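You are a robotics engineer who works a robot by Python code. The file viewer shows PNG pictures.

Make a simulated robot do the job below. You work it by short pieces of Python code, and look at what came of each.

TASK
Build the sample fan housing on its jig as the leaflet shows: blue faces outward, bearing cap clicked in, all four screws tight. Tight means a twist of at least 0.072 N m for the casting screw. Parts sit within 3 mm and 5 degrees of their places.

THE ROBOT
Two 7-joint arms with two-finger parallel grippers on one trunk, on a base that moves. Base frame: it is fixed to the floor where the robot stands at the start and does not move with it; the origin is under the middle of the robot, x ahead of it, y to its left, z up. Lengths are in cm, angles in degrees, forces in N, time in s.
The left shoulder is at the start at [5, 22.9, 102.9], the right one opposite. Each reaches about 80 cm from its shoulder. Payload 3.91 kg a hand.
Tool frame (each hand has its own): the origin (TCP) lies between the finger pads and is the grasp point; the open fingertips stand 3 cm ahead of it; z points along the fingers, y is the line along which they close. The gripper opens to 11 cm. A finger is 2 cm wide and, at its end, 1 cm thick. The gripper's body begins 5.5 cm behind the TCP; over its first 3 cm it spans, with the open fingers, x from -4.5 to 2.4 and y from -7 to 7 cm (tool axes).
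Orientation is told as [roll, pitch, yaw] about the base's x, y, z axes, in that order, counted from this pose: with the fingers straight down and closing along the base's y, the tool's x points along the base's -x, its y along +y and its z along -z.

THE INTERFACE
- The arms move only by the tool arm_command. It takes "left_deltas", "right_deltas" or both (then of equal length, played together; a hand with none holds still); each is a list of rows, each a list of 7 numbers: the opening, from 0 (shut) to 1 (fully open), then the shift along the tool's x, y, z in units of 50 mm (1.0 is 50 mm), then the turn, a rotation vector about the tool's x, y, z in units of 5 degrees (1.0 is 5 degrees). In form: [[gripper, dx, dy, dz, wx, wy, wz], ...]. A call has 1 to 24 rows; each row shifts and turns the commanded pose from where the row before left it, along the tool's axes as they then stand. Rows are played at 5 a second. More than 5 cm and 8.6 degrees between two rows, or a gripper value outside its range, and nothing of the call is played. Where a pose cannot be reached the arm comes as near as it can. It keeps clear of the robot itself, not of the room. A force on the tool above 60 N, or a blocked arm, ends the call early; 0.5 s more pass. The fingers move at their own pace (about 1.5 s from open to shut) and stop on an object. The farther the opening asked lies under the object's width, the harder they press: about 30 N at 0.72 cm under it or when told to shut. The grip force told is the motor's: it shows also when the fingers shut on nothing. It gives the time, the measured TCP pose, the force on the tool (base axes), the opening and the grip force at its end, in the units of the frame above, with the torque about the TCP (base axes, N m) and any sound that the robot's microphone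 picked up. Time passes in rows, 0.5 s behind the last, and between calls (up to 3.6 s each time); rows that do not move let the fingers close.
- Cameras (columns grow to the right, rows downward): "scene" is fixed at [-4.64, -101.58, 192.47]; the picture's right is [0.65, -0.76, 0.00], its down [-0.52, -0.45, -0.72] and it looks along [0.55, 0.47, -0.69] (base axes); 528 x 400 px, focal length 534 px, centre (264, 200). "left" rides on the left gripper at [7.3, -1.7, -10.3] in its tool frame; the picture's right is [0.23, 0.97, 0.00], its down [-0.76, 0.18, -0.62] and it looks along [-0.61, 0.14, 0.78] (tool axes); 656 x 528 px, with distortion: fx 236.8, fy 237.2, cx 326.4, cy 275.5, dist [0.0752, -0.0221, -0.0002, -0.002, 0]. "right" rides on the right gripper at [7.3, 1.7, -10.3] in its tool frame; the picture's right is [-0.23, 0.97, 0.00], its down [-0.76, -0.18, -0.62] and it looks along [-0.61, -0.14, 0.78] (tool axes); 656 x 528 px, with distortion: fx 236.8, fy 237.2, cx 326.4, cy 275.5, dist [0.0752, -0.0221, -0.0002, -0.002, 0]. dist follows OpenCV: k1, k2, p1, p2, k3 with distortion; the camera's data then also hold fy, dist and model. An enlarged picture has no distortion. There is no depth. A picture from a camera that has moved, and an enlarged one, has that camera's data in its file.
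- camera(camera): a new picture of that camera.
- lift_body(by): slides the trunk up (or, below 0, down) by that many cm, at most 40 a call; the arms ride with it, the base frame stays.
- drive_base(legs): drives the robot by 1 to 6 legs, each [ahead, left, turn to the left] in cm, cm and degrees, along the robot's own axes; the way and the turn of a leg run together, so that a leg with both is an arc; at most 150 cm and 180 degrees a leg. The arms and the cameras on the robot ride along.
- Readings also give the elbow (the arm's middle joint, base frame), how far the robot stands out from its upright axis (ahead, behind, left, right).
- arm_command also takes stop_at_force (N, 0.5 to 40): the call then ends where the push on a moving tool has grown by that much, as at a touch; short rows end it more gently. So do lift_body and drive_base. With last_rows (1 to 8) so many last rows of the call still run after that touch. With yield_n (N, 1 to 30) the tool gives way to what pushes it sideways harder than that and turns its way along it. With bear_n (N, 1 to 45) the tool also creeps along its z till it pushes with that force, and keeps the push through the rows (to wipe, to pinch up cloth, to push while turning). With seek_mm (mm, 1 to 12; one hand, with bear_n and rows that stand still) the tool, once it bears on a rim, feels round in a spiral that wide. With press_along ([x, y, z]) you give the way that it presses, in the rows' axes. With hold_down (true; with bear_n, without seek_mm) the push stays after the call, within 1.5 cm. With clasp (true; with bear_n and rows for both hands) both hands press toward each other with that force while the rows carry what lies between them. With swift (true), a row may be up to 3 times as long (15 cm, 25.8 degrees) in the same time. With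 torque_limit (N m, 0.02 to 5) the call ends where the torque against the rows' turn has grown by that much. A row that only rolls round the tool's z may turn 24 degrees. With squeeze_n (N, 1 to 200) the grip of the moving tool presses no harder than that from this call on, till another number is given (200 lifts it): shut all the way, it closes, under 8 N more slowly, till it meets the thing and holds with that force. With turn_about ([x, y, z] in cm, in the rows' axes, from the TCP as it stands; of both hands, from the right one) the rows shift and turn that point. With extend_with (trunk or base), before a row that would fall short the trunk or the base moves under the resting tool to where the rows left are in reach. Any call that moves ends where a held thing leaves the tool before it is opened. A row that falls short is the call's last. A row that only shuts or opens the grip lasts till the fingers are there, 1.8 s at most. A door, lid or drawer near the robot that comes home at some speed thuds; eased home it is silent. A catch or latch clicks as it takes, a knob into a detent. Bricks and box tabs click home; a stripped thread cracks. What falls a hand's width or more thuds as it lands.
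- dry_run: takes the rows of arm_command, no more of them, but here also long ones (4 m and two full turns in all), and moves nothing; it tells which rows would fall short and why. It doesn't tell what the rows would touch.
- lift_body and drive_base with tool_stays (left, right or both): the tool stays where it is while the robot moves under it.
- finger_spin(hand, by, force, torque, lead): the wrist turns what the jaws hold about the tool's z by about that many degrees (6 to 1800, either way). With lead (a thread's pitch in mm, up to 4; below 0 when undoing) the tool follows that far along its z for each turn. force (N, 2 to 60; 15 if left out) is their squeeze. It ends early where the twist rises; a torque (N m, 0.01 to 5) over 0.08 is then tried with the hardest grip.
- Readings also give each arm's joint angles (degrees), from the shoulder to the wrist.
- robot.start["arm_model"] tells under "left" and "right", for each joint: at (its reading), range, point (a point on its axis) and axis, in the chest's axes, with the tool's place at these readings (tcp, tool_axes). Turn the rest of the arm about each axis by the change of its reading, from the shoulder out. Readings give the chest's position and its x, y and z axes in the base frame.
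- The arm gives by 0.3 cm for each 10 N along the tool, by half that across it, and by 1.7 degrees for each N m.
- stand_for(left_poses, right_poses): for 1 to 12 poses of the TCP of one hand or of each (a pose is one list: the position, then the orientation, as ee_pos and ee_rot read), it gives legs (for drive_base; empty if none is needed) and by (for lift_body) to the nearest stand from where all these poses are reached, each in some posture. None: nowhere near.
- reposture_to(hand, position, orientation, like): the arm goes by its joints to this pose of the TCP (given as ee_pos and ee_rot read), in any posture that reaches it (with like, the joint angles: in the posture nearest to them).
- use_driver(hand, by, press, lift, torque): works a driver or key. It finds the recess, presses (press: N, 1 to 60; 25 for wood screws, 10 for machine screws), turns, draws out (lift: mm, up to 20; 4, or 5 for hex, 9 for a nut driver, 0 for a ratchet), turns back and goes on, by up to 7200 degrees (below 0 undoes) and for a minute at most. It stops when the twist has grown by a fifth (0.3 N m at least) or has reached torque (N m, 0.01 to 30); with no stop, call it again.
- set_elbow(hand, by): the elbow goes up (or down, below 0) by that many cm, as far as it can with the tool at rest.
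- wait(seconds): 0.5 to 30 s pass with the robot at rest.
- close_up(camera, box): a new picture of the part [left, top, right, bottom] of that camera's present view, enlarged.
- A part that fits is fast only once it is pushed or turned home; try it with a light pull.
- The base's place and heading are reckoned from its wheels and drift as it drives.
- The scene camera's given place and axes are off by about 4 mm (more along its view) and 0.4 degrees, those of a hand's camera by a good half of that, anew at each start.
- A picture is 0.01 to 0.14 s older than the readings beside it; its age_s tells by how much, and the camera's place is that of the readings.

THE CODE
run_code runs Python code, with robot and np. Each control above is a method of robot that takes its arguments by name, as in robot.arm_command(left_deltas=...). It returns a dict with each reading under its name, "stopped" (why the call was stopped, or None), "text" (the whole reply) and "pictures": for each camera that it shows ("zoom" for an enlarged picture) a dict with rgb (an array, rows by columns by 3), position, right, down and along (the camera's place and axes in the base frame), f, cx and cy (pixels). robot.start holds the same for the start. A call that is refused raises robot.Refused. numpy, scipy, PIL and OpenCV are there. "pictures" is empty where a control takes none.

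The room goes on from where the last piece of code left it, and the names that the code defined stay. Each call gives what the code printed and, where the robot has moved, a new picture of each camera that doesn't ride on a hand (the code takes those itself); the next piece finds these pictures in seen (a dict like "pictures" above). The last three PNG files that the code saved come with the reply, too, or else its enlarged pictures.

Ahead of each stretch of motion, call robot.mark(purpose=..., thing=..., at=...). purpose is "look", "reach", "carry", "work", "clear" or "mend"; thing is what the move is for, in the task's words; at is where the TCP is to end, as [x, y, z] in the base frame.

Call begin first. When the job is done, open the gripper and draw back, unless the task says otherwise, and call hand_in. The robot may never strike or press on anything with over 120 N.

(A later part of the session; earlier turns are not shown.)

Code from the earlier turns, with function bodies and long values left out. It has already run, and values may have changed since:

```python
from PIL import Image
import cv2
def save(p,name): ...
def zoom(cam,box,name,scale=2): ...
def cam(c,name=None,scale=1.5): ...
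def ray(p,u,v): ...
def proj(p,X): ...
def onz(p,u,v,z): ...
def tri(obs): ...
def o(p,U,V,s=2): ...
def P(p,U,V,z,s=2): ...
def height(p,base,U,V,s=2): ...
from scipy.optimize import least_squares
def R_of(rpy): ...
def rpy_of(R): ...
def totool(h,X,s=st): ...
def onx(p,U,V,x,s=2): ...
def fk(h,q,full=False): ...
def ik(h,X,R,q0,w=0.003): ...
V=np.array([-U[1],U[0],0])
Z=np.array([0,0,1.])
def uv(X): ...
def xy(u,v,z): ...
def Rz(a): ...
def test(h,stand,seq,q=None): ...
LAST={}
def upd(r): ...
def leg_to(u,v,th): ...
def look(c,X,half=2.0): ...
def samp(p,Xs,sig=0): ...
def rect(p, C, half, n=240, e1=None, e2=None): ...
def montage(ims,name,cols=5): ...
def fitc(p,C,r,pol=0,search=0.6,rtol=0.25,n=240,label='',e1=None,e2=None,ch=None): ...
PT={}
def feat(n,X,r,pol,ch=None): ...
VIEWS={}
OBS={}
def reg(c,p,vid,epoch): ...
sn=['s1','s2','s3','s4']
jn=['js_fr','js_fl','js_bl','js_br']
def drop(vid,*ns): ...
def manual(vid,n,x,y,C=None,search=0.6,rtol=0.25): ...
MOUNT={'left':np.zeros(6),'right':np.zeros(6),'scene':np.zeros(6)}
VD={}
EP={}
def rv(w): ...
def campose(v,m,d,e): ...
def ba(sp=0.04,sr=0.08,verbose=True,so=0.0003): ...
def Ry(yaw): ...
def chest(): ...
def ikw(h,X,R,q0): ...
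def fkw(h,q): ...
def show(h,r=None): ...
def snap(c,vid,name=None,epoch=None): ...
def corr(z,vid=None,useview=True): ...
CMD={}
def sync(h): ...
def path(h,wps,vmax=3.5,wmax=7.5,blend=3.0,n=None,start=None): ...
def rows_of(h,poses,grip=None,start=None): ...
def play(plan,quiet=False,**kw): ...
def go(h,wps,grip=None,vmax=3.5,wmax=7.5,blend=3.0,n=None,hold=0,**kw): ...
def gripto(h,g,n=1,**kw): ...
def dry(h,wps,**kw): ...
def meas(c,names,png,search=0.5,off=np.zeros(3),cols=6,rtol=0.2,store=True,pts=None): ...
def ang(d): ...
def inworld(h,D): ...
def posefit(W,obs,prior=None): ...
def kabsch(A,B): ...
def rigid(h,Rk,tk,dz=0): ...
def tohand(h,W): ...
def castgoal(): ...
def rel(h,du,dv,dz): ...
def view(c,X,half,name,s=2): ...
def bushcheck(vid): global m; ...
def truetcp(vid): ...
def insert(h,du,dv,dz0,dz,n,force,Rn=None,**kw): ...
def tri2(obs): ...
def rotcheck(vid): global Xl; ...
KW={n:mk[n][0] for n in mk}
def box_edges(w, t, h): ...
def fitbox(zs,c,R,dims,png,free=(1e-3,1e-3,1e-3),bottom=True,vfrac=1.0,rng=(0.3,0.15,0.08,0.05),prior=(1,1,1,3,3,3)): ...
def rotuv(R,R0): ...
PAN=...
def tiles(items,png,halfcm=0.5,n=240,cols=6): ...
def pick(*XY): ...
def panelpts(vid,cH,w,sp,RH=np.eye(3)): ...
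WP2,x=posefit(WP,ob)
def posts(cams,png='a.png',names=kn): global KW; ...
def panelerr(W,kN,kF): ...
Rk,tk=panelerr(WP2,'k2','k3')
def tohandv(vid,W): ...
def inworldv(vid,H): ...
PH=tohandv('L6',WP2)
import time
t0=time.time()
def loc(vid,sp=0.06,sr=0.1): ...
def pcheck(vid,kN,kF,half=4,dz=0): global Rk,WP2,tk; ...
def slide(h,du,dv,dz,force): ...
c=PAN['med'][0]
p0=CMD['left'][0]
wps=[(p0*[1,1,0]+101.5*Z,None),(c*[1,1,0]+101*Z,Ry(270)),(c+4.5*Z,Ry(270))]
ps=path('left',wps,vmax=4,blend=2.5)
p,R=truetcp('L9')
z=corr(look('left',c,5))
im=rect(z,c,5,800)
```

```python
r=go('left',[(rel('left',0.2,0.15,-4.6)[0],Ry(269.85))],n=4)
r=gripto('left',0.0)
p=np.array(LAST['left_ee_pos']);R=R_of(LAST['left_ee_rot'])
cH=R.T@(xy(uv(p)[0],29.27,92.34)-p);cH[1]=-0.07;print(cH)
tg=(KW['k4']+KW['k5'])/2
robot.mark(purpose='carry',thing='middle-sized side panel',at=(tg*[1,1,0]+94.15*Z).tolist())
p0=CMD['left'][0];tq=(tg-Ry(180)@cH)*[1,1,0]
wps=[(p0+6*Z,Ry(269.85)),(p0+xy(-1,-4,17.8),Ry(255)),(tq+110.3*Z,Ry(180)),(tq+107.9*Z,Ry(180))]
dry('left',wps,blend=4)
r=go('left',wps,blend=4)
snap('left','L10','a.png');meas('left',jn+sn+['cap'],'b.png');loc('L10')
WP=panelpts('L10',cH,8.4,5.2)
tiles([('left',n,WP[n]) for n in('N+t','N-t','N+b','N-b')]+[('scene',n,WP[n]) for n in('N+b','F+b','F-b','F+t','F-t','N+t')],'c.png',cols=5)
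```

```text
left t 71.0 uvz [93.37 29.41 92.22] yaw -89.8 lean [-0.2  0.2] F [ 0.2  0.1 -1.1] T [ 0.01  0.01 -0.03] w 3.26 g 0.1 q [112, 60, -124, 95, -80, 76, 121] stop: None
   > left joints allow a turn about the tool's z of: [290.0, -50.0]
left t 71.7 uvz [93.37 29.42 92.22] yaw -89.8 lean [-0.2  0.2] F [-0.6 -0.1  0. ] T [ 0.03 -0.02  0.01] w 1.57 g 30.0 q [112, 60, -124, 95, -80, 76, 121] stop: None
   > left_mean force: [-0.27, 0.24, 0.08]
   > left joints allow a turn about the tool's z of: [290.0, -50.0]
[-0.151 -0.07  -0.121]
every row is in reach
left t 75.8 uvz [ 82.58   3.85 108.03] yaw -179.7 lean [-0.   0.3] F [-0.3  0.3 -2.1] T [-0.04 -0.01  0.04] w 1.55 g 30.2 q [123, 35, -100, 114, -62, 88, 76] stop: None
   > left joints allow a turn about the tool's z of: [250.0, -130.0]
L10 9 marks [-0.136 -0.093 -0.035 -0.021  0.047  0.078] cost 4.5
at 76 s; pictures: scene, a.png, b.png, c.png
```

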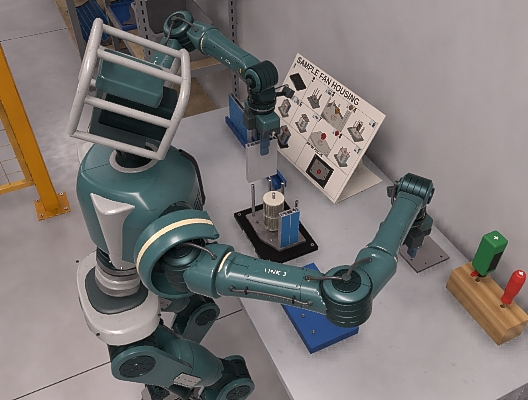

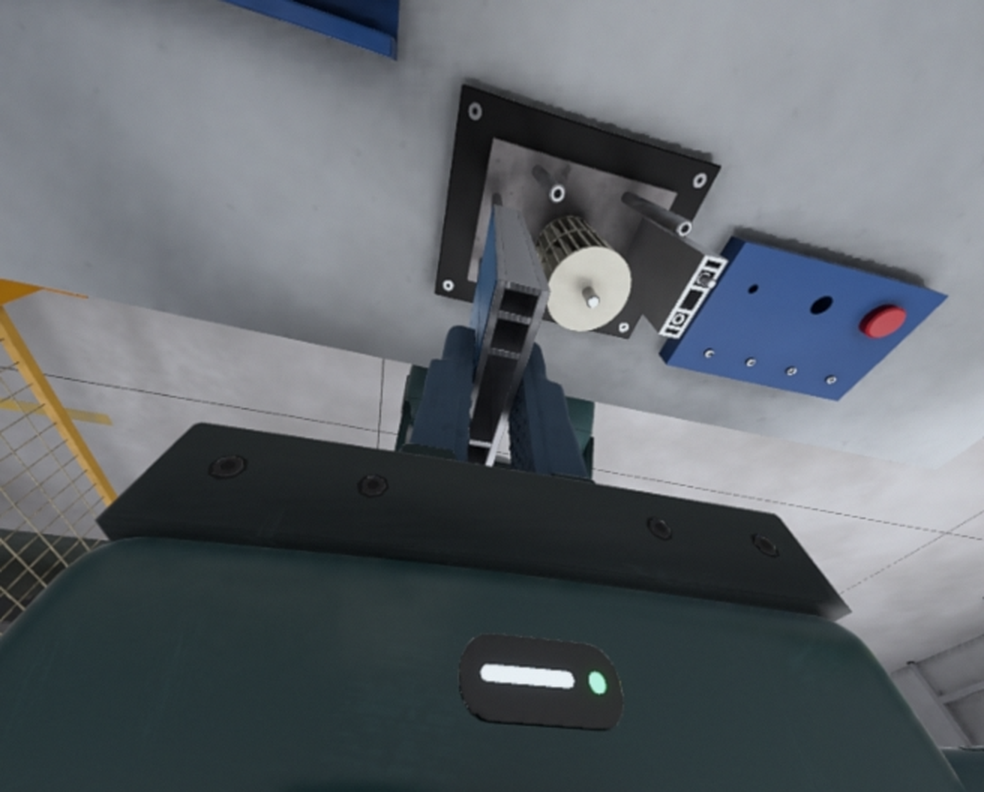

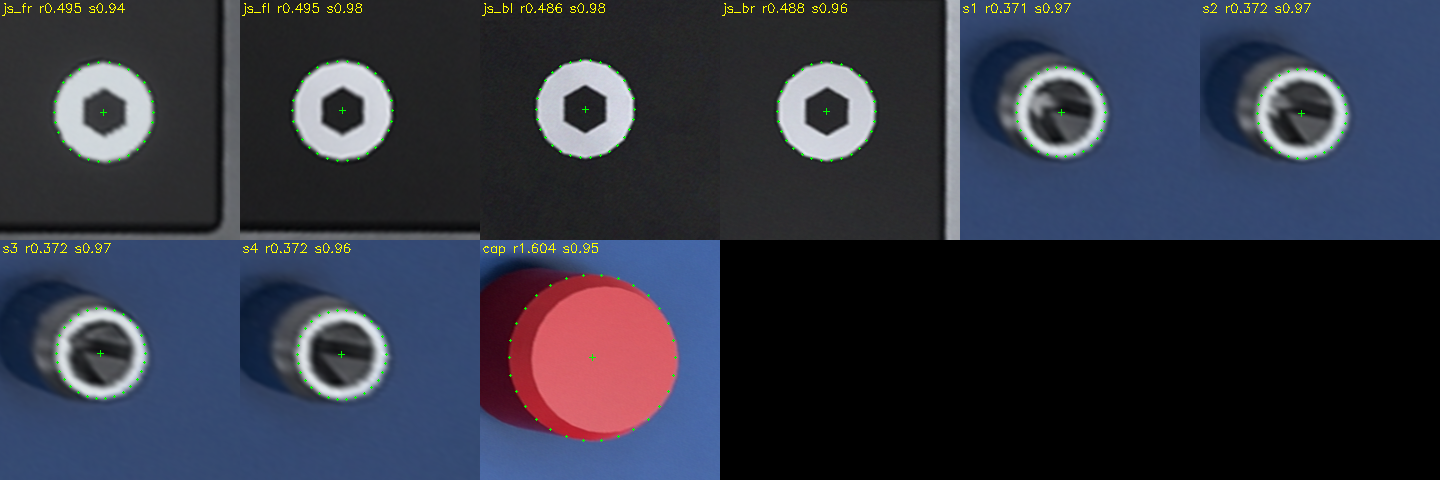

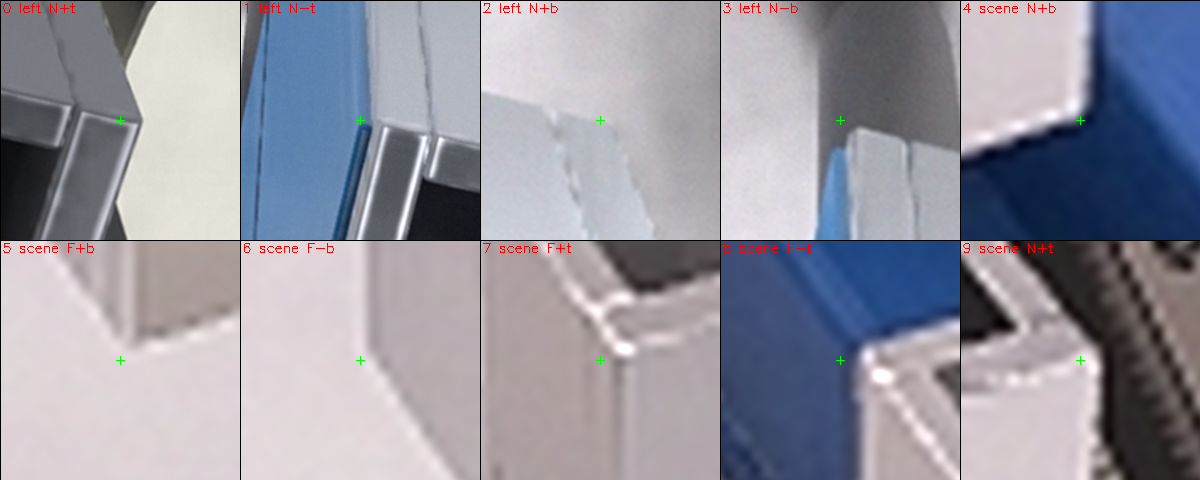

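```python
ob=pick((141,119),(373,123),(609,122),(850,127),(1091,110),(132,352),(366,347),(625,348),(862,347),(1102,353))
WP2,x=posefit(WP,ob);print(uv(x[:3]),uv(x[3:]))
posts(['left','scene']);Rk,tk=panelerr(WP2,'k5','k4');PH=tohandv('L10',WP2)
assert np.abs(x[:3]).max()<0.3
r=play({'left':([rigid('left',Rk,tk,13.6),rigid('left',Rk,tk,13.0),rigid('left',Rk,tk,12.5)],None)},stop_at_force=4)
pcheck('L11','k5','k4')
```

```text
res mm [ 0.05 -0.07  0.22 -0.17  0.08  0.05 -0.03 -0.07 -0.19 -0.06 -0.07 -0.07
  0.09  0.13 -0.07  0.03 -0.04  0.06 -0.11 -0.22]
[ 0.03  -0.079  0.106] [0.127 0.223 0.346]
left k1 [87.632 -6.802 94.356]; left k3 [82.529 -9.594 94.357]; left k6 [87.649  1.205 94.358]; scene k1 [87.627 -6.803 94.356]; scene k3 [82.518 -9.597 94.357]; scene k4 [79.834  4.015 94.357]; scene k6 [87.644  1.198 94.358]; 
hN bottom [-0.01  -0.087  1.947] top [ 0.041 -0.137 13.946]
hF bottom [-0.006 -0.158  1.968] top [ 0.044 -0.208 13.968]
rot needed [-0.241 -0.238 -0.78 ]
left t 76.9 uvz [ 82.5    4.05 106.4 ] yaw 179.4 lean [ 0.4 -0.1] F [ 0.7 -0.4 -2.1] T [-0.01 -0.06 -0.03] w 1.55 g 29.8 q [122, 36, -101, 116, -64, 86, 76] stop: None
   > left joints allow a turn about the tool's z of: [250.0, -120.0]
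L11 9 marks [-0.14  -0.076 -0.086 -0.027  0.129  0.117] cost 6.1
left k1 [87.629 -6.809 94.356]; left k3 [82.521 -9.604 94.357]; left k6 [87.645  1.201 94.358]; scene k1 [87.626 -6.803 94.356]; scene k3 [82.513 -9.602 94.357]; scene k6 [87.644  1.198 94.358]; 
hN bottom [-0.079  0.019  0.364] top [-0.126  0.012 12.364]
hF bottom [-0.076  0.029  0.343] top [-0.123  0.023 12.343]
rot needed [-0.033  0.225  0.117]
at 77 s; pictures: scene, b.png, a.png, c.png
```

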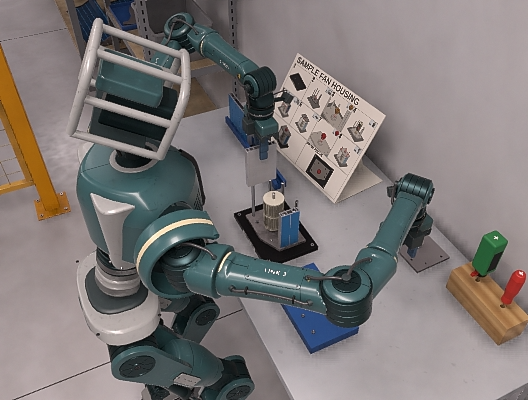

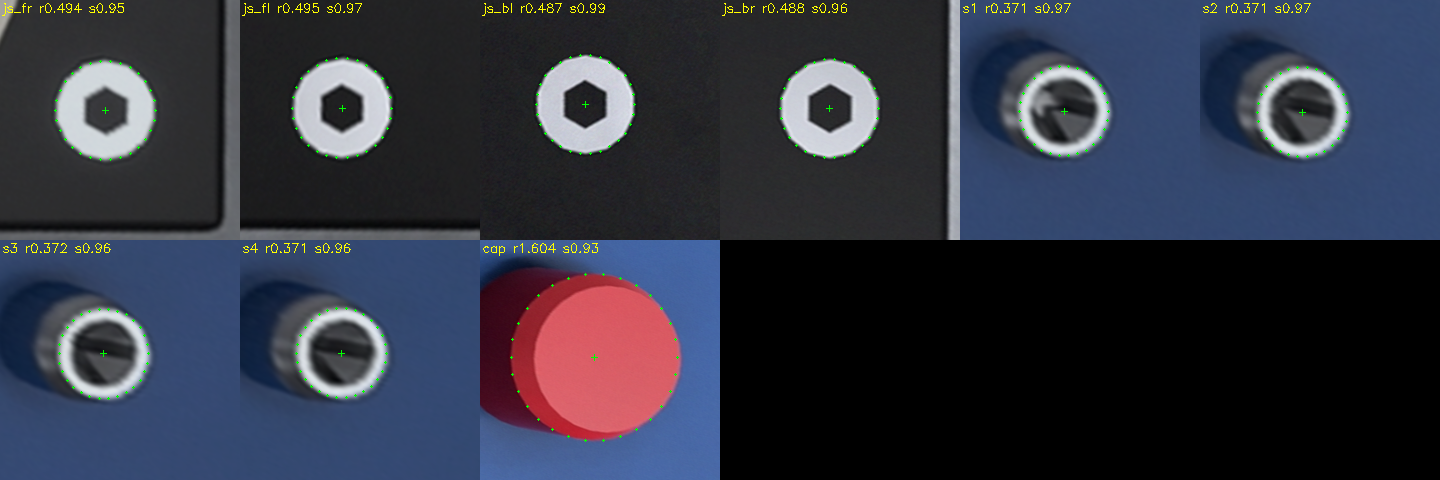

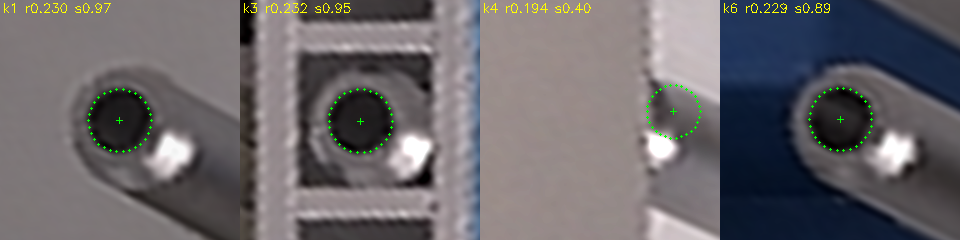

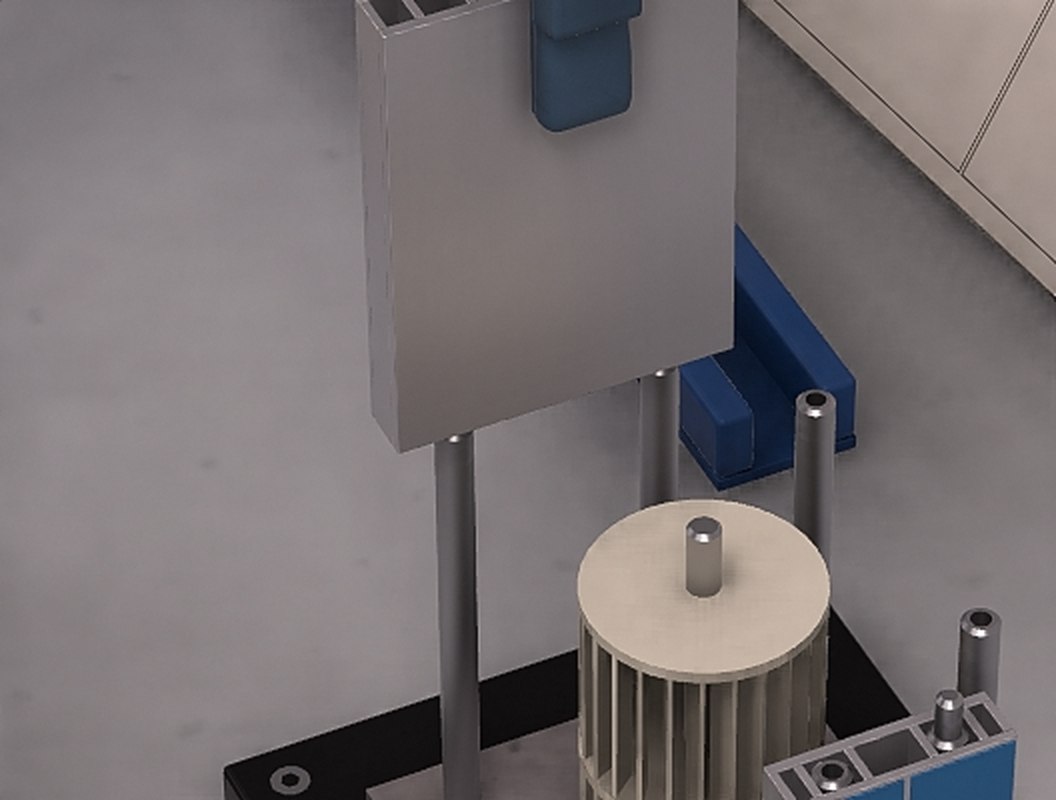

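```python
r=slide('left',0.08,-0.02,12.7,7)
pcheck('L12','k5','k4',9,-5)
```

```text
left t 83.2 uvz [82.63  4.12 94.12] yaw 179.4 lean [ 0.3 -0. ] F [-0.1  0.5 -2.2] T [-0.01  0.02  0.01] w 1.55 g 30.4 q [110, 34, -111, 120, -81, 74, 82] stop: stopped in row 18 (left hand): the force on the tool changed by as much as was asked; the commanded pose now lies on the row's line, as far along as the tool got
   > left joints allow a turn about the tool's z of: [250.0, -90.0]
   > stopped in row 18 (left hand): the force on the tool changed by as much as was asked; the commanded pose now lies on the row's line, as far along as the tool got
L12 4 marks [-0.144 -0.005 -0.133 -0.001  0.114  0.001] cost 5.5
left k1 [87.64  -6.846 94.356]; left k3 [82.51  -9.645 94.357]; left k4 [79.835  4.005 94.357]; left k6 [87.668  1.17  94.358]; scene k1 [87.615 -6.799 94.356]; scene k3 [82.498 -9.586 94.357]; scene k4 [79.847  4.035 94.357]; scene k6 [87.645  1.205 94.358]; 
hN bottom [  0.068   0.013 -11.899] top [ 0.059 -0.008  0.101]
hF bottom [  0.071   0.017 -11.903] top [ 0.063 -0.004  0.097]
rot needed [-0.097  0.04   0.044]
at 83 s; pictures: scene, b.png, a.png, c.png
```

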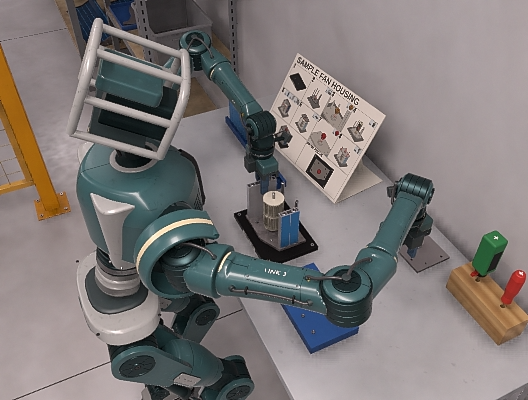

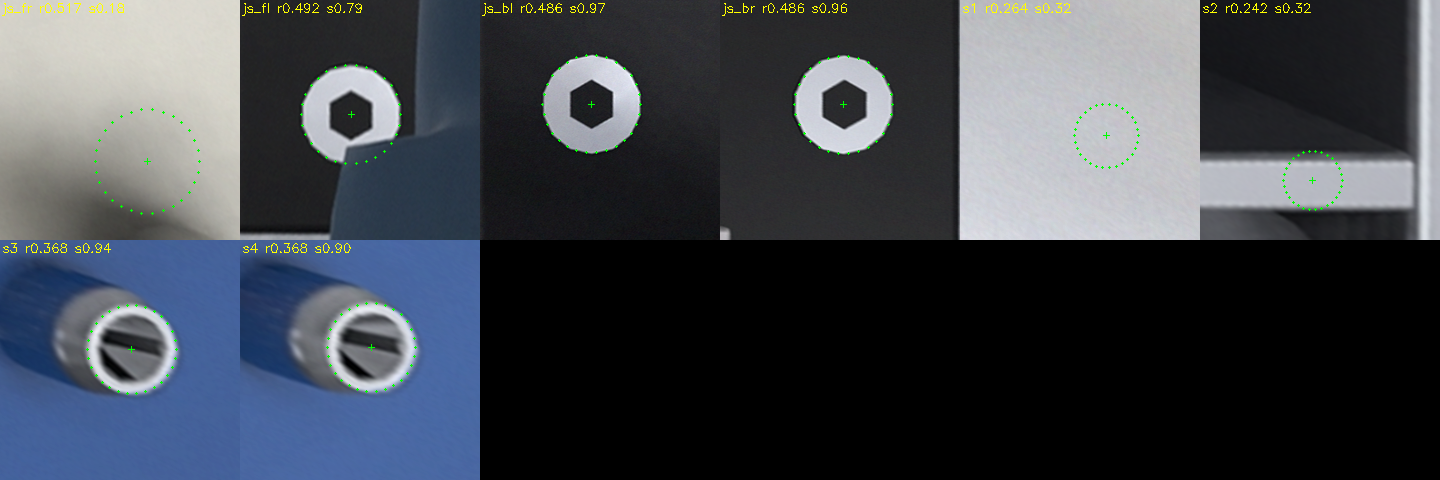

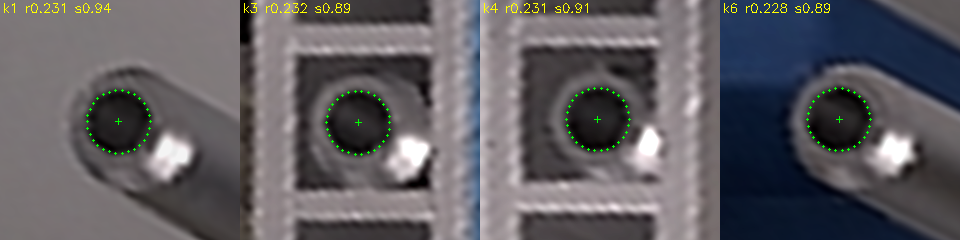

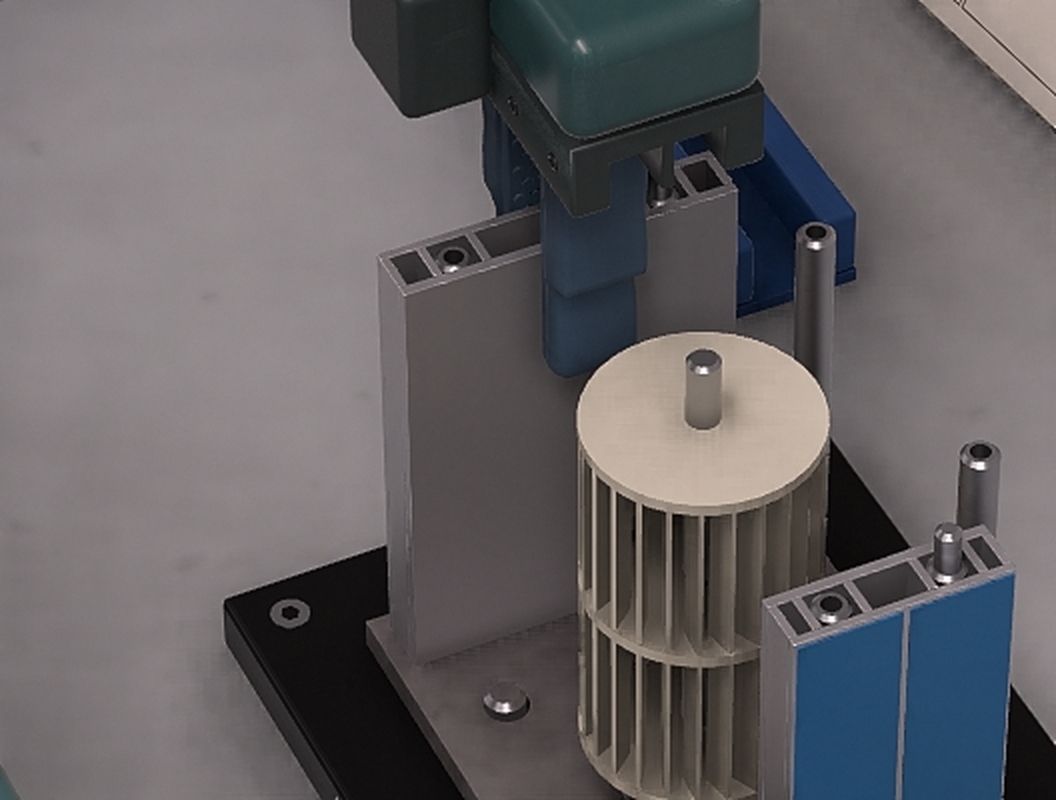

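```python
robot.mark(purpose='clear',thing='middle-sized side panel',at=(CMD['left'][0]+7*Z).tolist())
r=gripto('left',0.25,quiet=True)
c=PAN['big'][0];g=c+3*V;p0=CMD['left'][0]
robot.mark(purpose='reach',thing='wide back panel',at=g.tolist())
wps=[(p0*[1,1,0]+101.5*Z,None),(g*[1,1,0]+100.5*Z,Ry(269.7)),(g+4.5*Z,Ry(269.7))]
ps=path('left',wps,vmax=4,blend=2.5)
dry('left',wps,vmax=4,blend=2.5)
r=play({'left':(ps,[0.25]*4+[0.3])})
snap('left','L13','a.png');loc('L13')
p,R=truetcp('L13');print(uv(p),np.degrees(uv(R[:,2])),ang(R[:,1])-90)
z=corr(look('left',c,8.5));im=rect(z,c,8.75,1400)
cv2.rectangle(im,(700-608,700-60),(700+608,700+60),(0,255,0),1);Image.fromarray(im[550:850]).save('c.png')
z=view('scene',xy(83,-3,91),10,'b.png')
```

```text
every row is in reach
left t 87.5 uvz [93.24 46.79 96.68] yaw -90.4 lean [-0.1  0. ] F [ 0.2  0.5 -0.3] T [0. 0. 0.] w 3.28 g 0.2 q [113, 69, -118, 71, -80, 87, 90] stop: None
   > left joints allow a turn about the tool's z of: [260.0, -80.0]
L13 no marks
[93.279 46.966 96.595] [ -0.177   0.002 -57.296] -90.439012978982
at 88 s; pictures: scene, a.png, c.png, b.png
```

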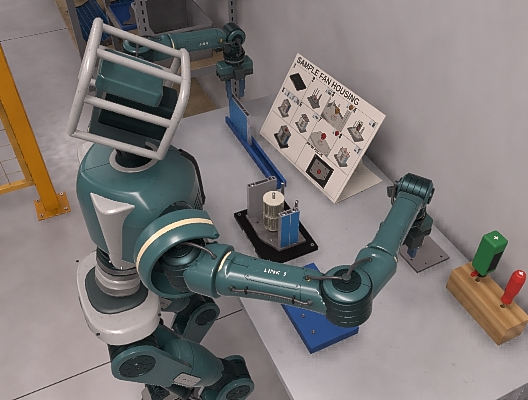

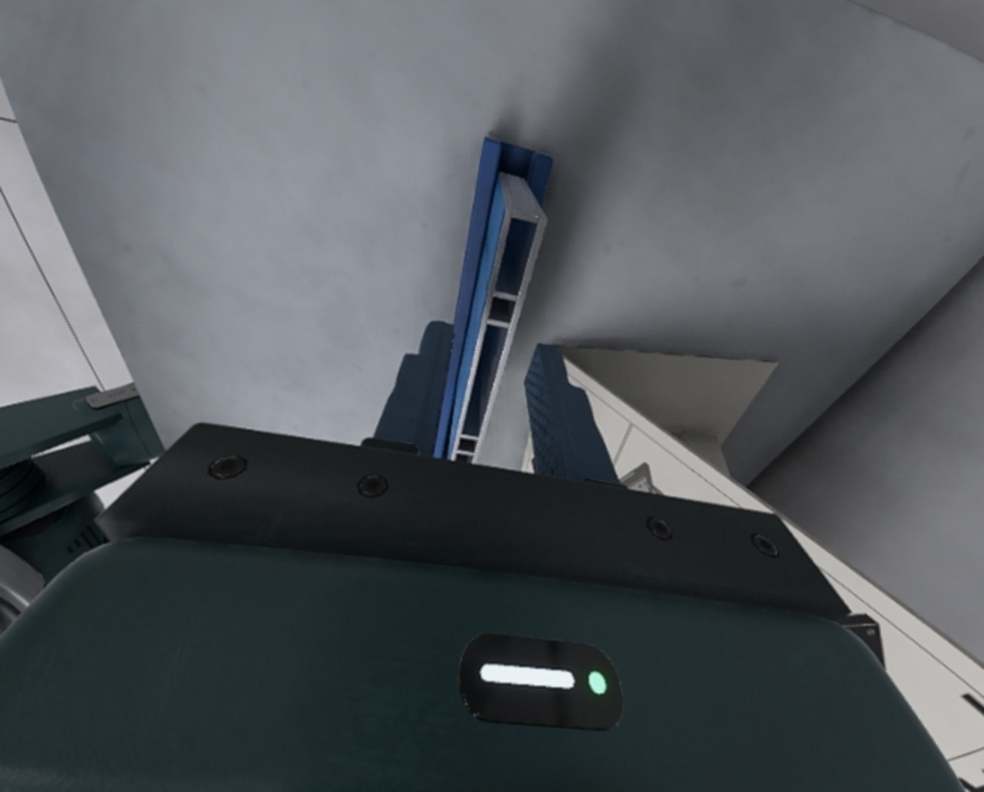

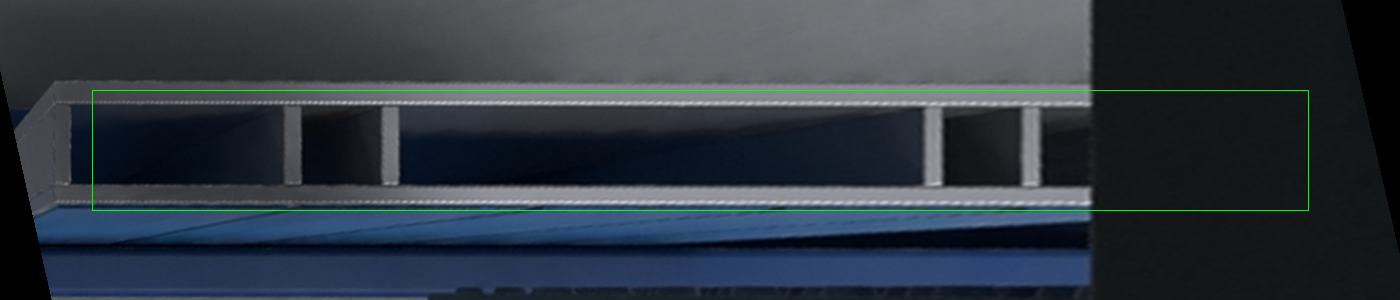

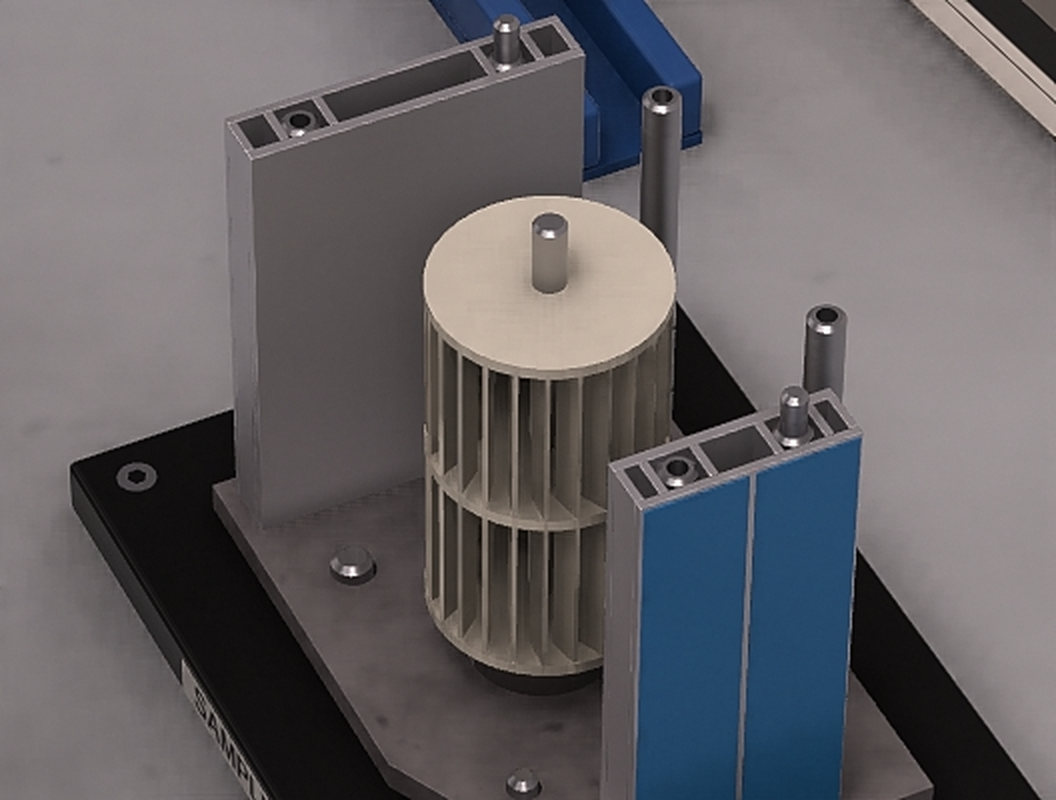

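```python
r=go('left',[(rel('left',0.15,0.4,-4.5)[0],Ry(270.1))],n=4)
r=gripto('left',0.0)
p=np.array(LAST['left_ee_pos']);R=R_of(LAST['left_ee_rot'])
cH=R.T@(xy(uv(p)[0],44.4,92.34)-p);cH[1]=-0.05;print(cH)
tg=(KW['k1']+KW['k6'])/2
robot.mark(purpose='carry',thing='wide back panel',at=(tg*[1,1,0]-3*V+94.15*Z).tolist())
p0=CMD['left'][0];tq=(tg-Ry(89.8)@cH)*[1,1,0]
pp=path('left',[(p0+7*Z,None),(p0+xy(-1,-12,18.2),None),(tq+110.3*Z,None),(tq+108*Z,None)],blend=5,n=24)
w=np.r_[0,0,0.7,np.ones(20),0.55];yw=270.1-180.3*np.cumsum(w)/w.sum()
ps=[(a[0],Ry(y)) for a,y in zip(pp,yw)]
for (p,R),y in zip(ps,yw): print(uv(p).round(1),round(y),end='; ')
print(robot.dry_run(left_deltas=rows_of('left',ps))['text'])
r=play({'left':(ps,0.0)})
snap('left','L14','a.png');meas('left',jn+sn+['cap'],'b.png');loc('L14')
WP=panelpts('L14',cH,15.2,8.0)
tiles([('left',n,WP[n]) for n in('N+t','N-t','N+b','N-b')]+[('scene',n,WP[n]) for n in('N+b','N-b','F+b','N+t','N-t','F+t')],'c.png',cols=5)
```

```text
left t 88.7 uvz [93.55 47.06 92.41] yaw -90.0 lean [-0.2 -0. ] F [ 0.3 -1.3  0.2] T [0.02 0.02 0.04] w 3.28 g 0.1 q [108, 68, -120, 70, -79, 80, 89] stop: None
   > left joints allow a turn about the tool's z of: [260.0, -80.0]
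left t 89.5 uvz [93.51 47.07 92.39] yaw -90.0 lean [-0.2 -0. ] F [0.8 0.1 0.2] T [ 0.02 -0.   -0.04] w 1.59 g 30.0 q [108, 68, -120, 70, -79, 80, 89] stop: None
   > left_mean force: [0.04, 0.43, 0.05]
   > left joints allow a turn about the tool's z of: [260.0, -80.0]
[-2.672 -0.05   0.05 ]
[93.5 47.4 93.7] 270; [93.5 47.4 96.1] 270; [93.4 46.7 98.8] 264; [ 93.3  45.3 101.2] 256; [ 93.1  43.2 103.3] 247; [ 92.9  41.  105.3] 239; [ 92.8  38.8 107.3] 230; [ 92.6  36.5 109. ] 222; [ 92.3  33.9 110.1] 213; [ 92.   31.1 110.5] 205; [ 91.6  28.1 110.5] 196; [ 91.3  25.2 110.5] 188; [ 90.9  22.2 110.5] 179; [ 90.5  19.2 110.4] 171; [ 90.2  16.2 110.4] 162; [ 89.8  13.2 110.4] 154; [ 89.5  10.3 110.4] 145; [ 89.1   7.3 110.4] 137; [ 88.7   4.3 110.4] 128; [ 88.4   1.3 110.3] 120; [ 88.   -1.6 110.3] 111; [ 87.7  -4.3 110. ] 103; [ 87.6  -5.5 109.1] 94; [ 87.6  -5.5 108. ] 90; every row is in reach
left t 94.8 uvz [ 87.77  -5.63 108.1 ] yaw 90.0 lean [-0.2 -0.3] F [-0.5  0.4 -2.5] T [-0.14 -0.02  0.03] w 1.59 g 30.0 q [113, 16, -93, 93, -67, 92, -13] stop: None
   > left joints allow a turn about the tool's z of: [160.0, -220.0]
L14 2 marks [-0.013 -0.07   0.001 -0.084  0.018 -0.023] cost 1.0
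at 95 s; pictures: scene, a.png, b.png, c.png
```

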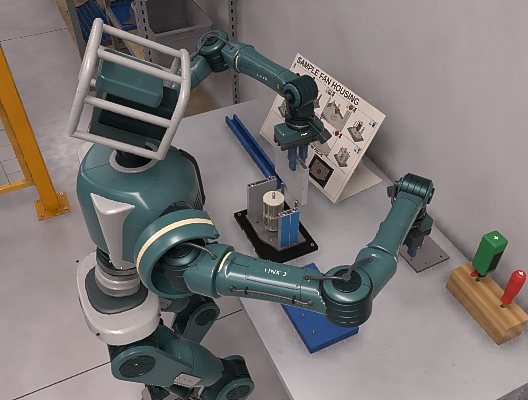

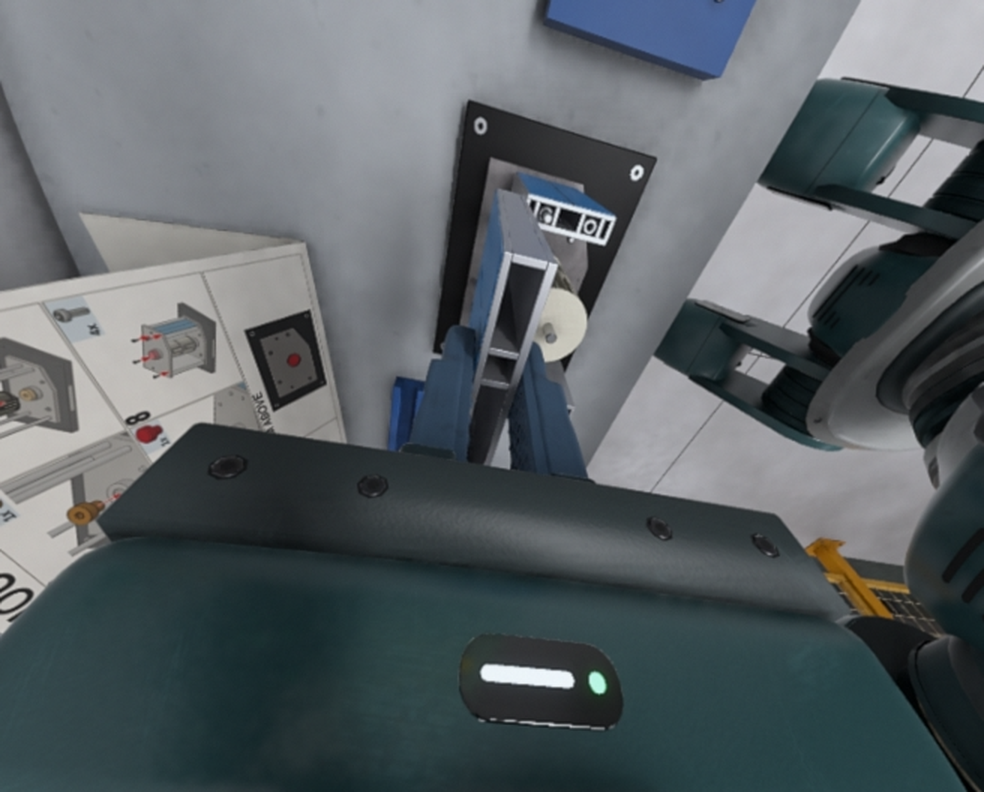

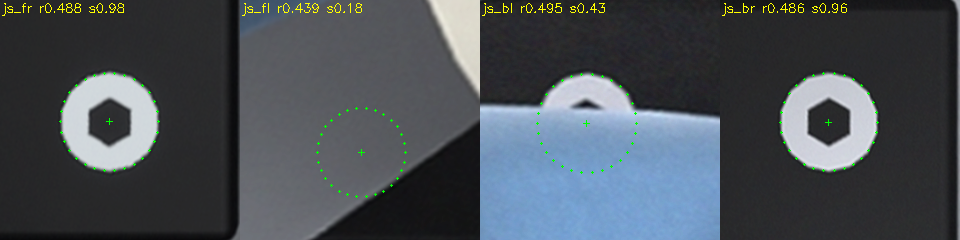

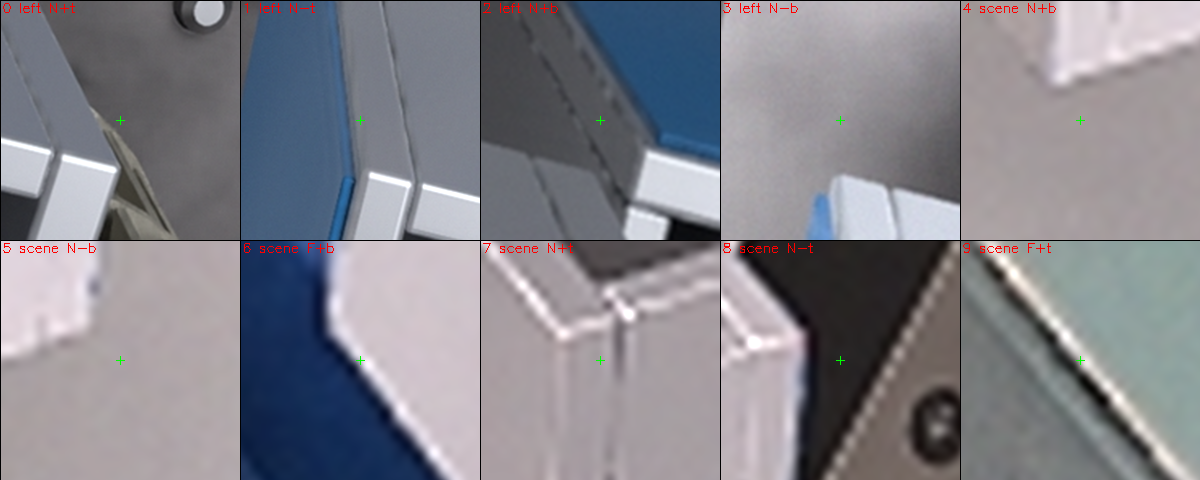

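```python
ob=pick((120,169),(356,168),(590,173),(833,174),(1054,87),(92,329),(328,327),(562,335),(800,328))
WP2,x=posefit(WP,ob);print(uv(x[:3]),uv(x[3:]))
posts(['left','scene']);Rk,tk=panelerr(WP2,'k1','k6');PH=tohandv('L14',WP2)
assert np.abs(x[:3]).max()<0.45
r=play({'left':([rigid('left',Rk,tk,13.3),rigid('left',Rk,tk,12.8),rigid('left',Rk,tk,12.5)],None)},stop_at_force=4)
pcheck('L15','k1','k6',7)
```

```text
res mm [-0.01  0.02  0.31  0.14  0.04  0.04 -0.01  0.06 -0.02  0.03  0.04 -0.11
  0.03  0.08  0.13 -0.05  0.19  0.18]
[-0.056  0.191  0.032] [ 0.049 -0.216  0.11 ]
left k3 [82.498 -9.597 94.357]; scene k1 [87.603 -6.798 94.356]; scene k3 [82.498 -9.585 94.357]; scene k4 [79.845  4.036 94.357]; scene k6 [87.635  1.206 94.358]; 
hN bottom [ 0.106 -0.004  1.63 ] top [ 0.133  0.055 13.63 ]
hF bottom [ 0.065 -0.01   1.591] top [ 0.093  0.049 13.591]
rot needed [ 0.28  -0.132 -0.288]
left t 95.7 uvz [ 87.58  -5.69 106.92] yaw 89.4 lean [0.2 0.4] F [-0.7  0.3 -3.3] T [-0.1  -0.01 -0.02] w 1.59 g 29.7 q [113, 16, -94, 94, -68, 91, -13] stop: None
   > left joints allow a turn about the tool's z of: [160.0, -220.0]
L15 2 marks [ 0.029  0.038 -0.025  0.049 -0.05  -0.054] cost 0.8
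left k3 [82.457 -9.611 94.357]; scene k3 [82.497 -9.586 94.357]; scene k4 [79.843  4.034 94.357]; 
hN bottom [0.017 0.133 0.521] top [-0.063  0.056 12.521]
hF bottom [0.04  0.127 0.574] top [-0.039  0.049 12.573]
rot needed [-0.372  0.38   0.172]
at 96 s; pictures: scene, b.png, a.png, c.png
```

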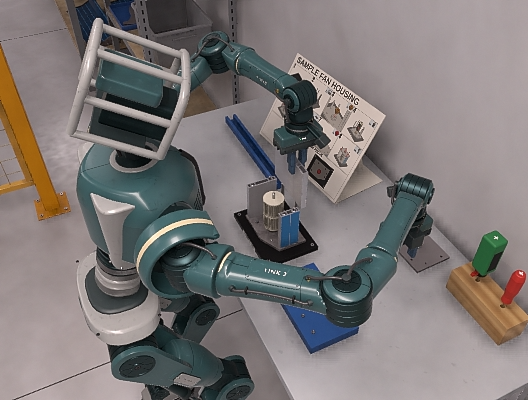

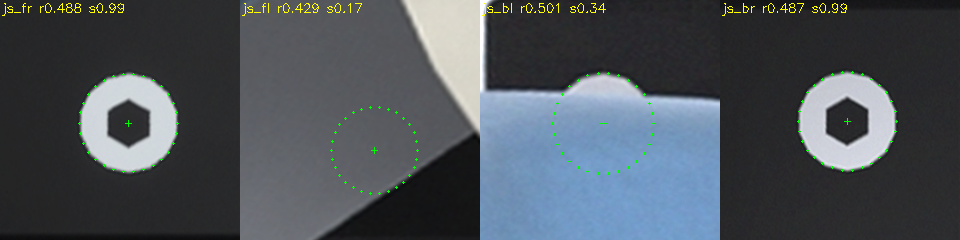

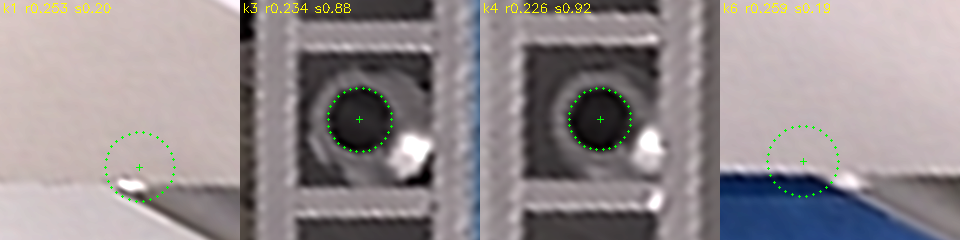

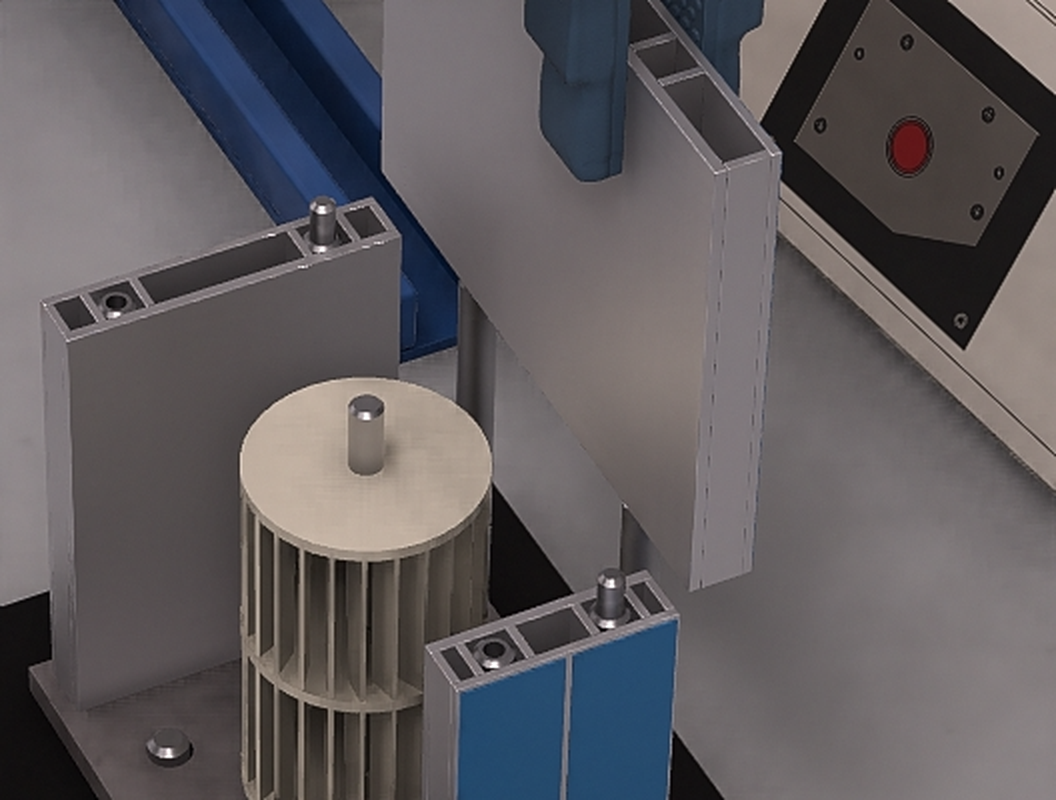

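```python
r=slide('left',0.0,-0.1,12.9,7)
pcheck('L16','k1','k6',10,-3)
```

```text
left t 102.2 uvz [87.54 -5.81 94.56] yaw 89.5 lean [0.  0.3] F [ 2.4 -0.8 -2.1] T [-0.16 -0.01  0.04] w 1.59 g 30.3 q [102, 16, -103, 99, -80, 79, -9] stop: stopped in row 18 (left hand): the force on the tool changed by as much as was asked; the commanded pose now lies on the row's line, as far along as the tool got
   > left joints allow a turn about the tool's z of: [160.0, -210.0]
   > stopped in row 18 (left hand): the force on the tool changed by as much as was asked; the commanded pose now lies on the row's line, as far along as the tool got
L16 2 marks [ 0.024 -0.105 -0.011 -0.05  -0.022  0.031] cost 1.6
left k3 [82.413 -9.575 94.357]; scene k4 [79.824  4.051 94.357]; 
hN bottom [ -0.026   0.05  -11.935] top [-0.083  0.023  0.065]
hF bottom [ -0.033   0.044 -11.917] top [-0.09   0.017  0.083]
rot needed [-0.128  0.272 -0.051]
at 102 s; pictures: scene, b.png, a.png, c.png
```

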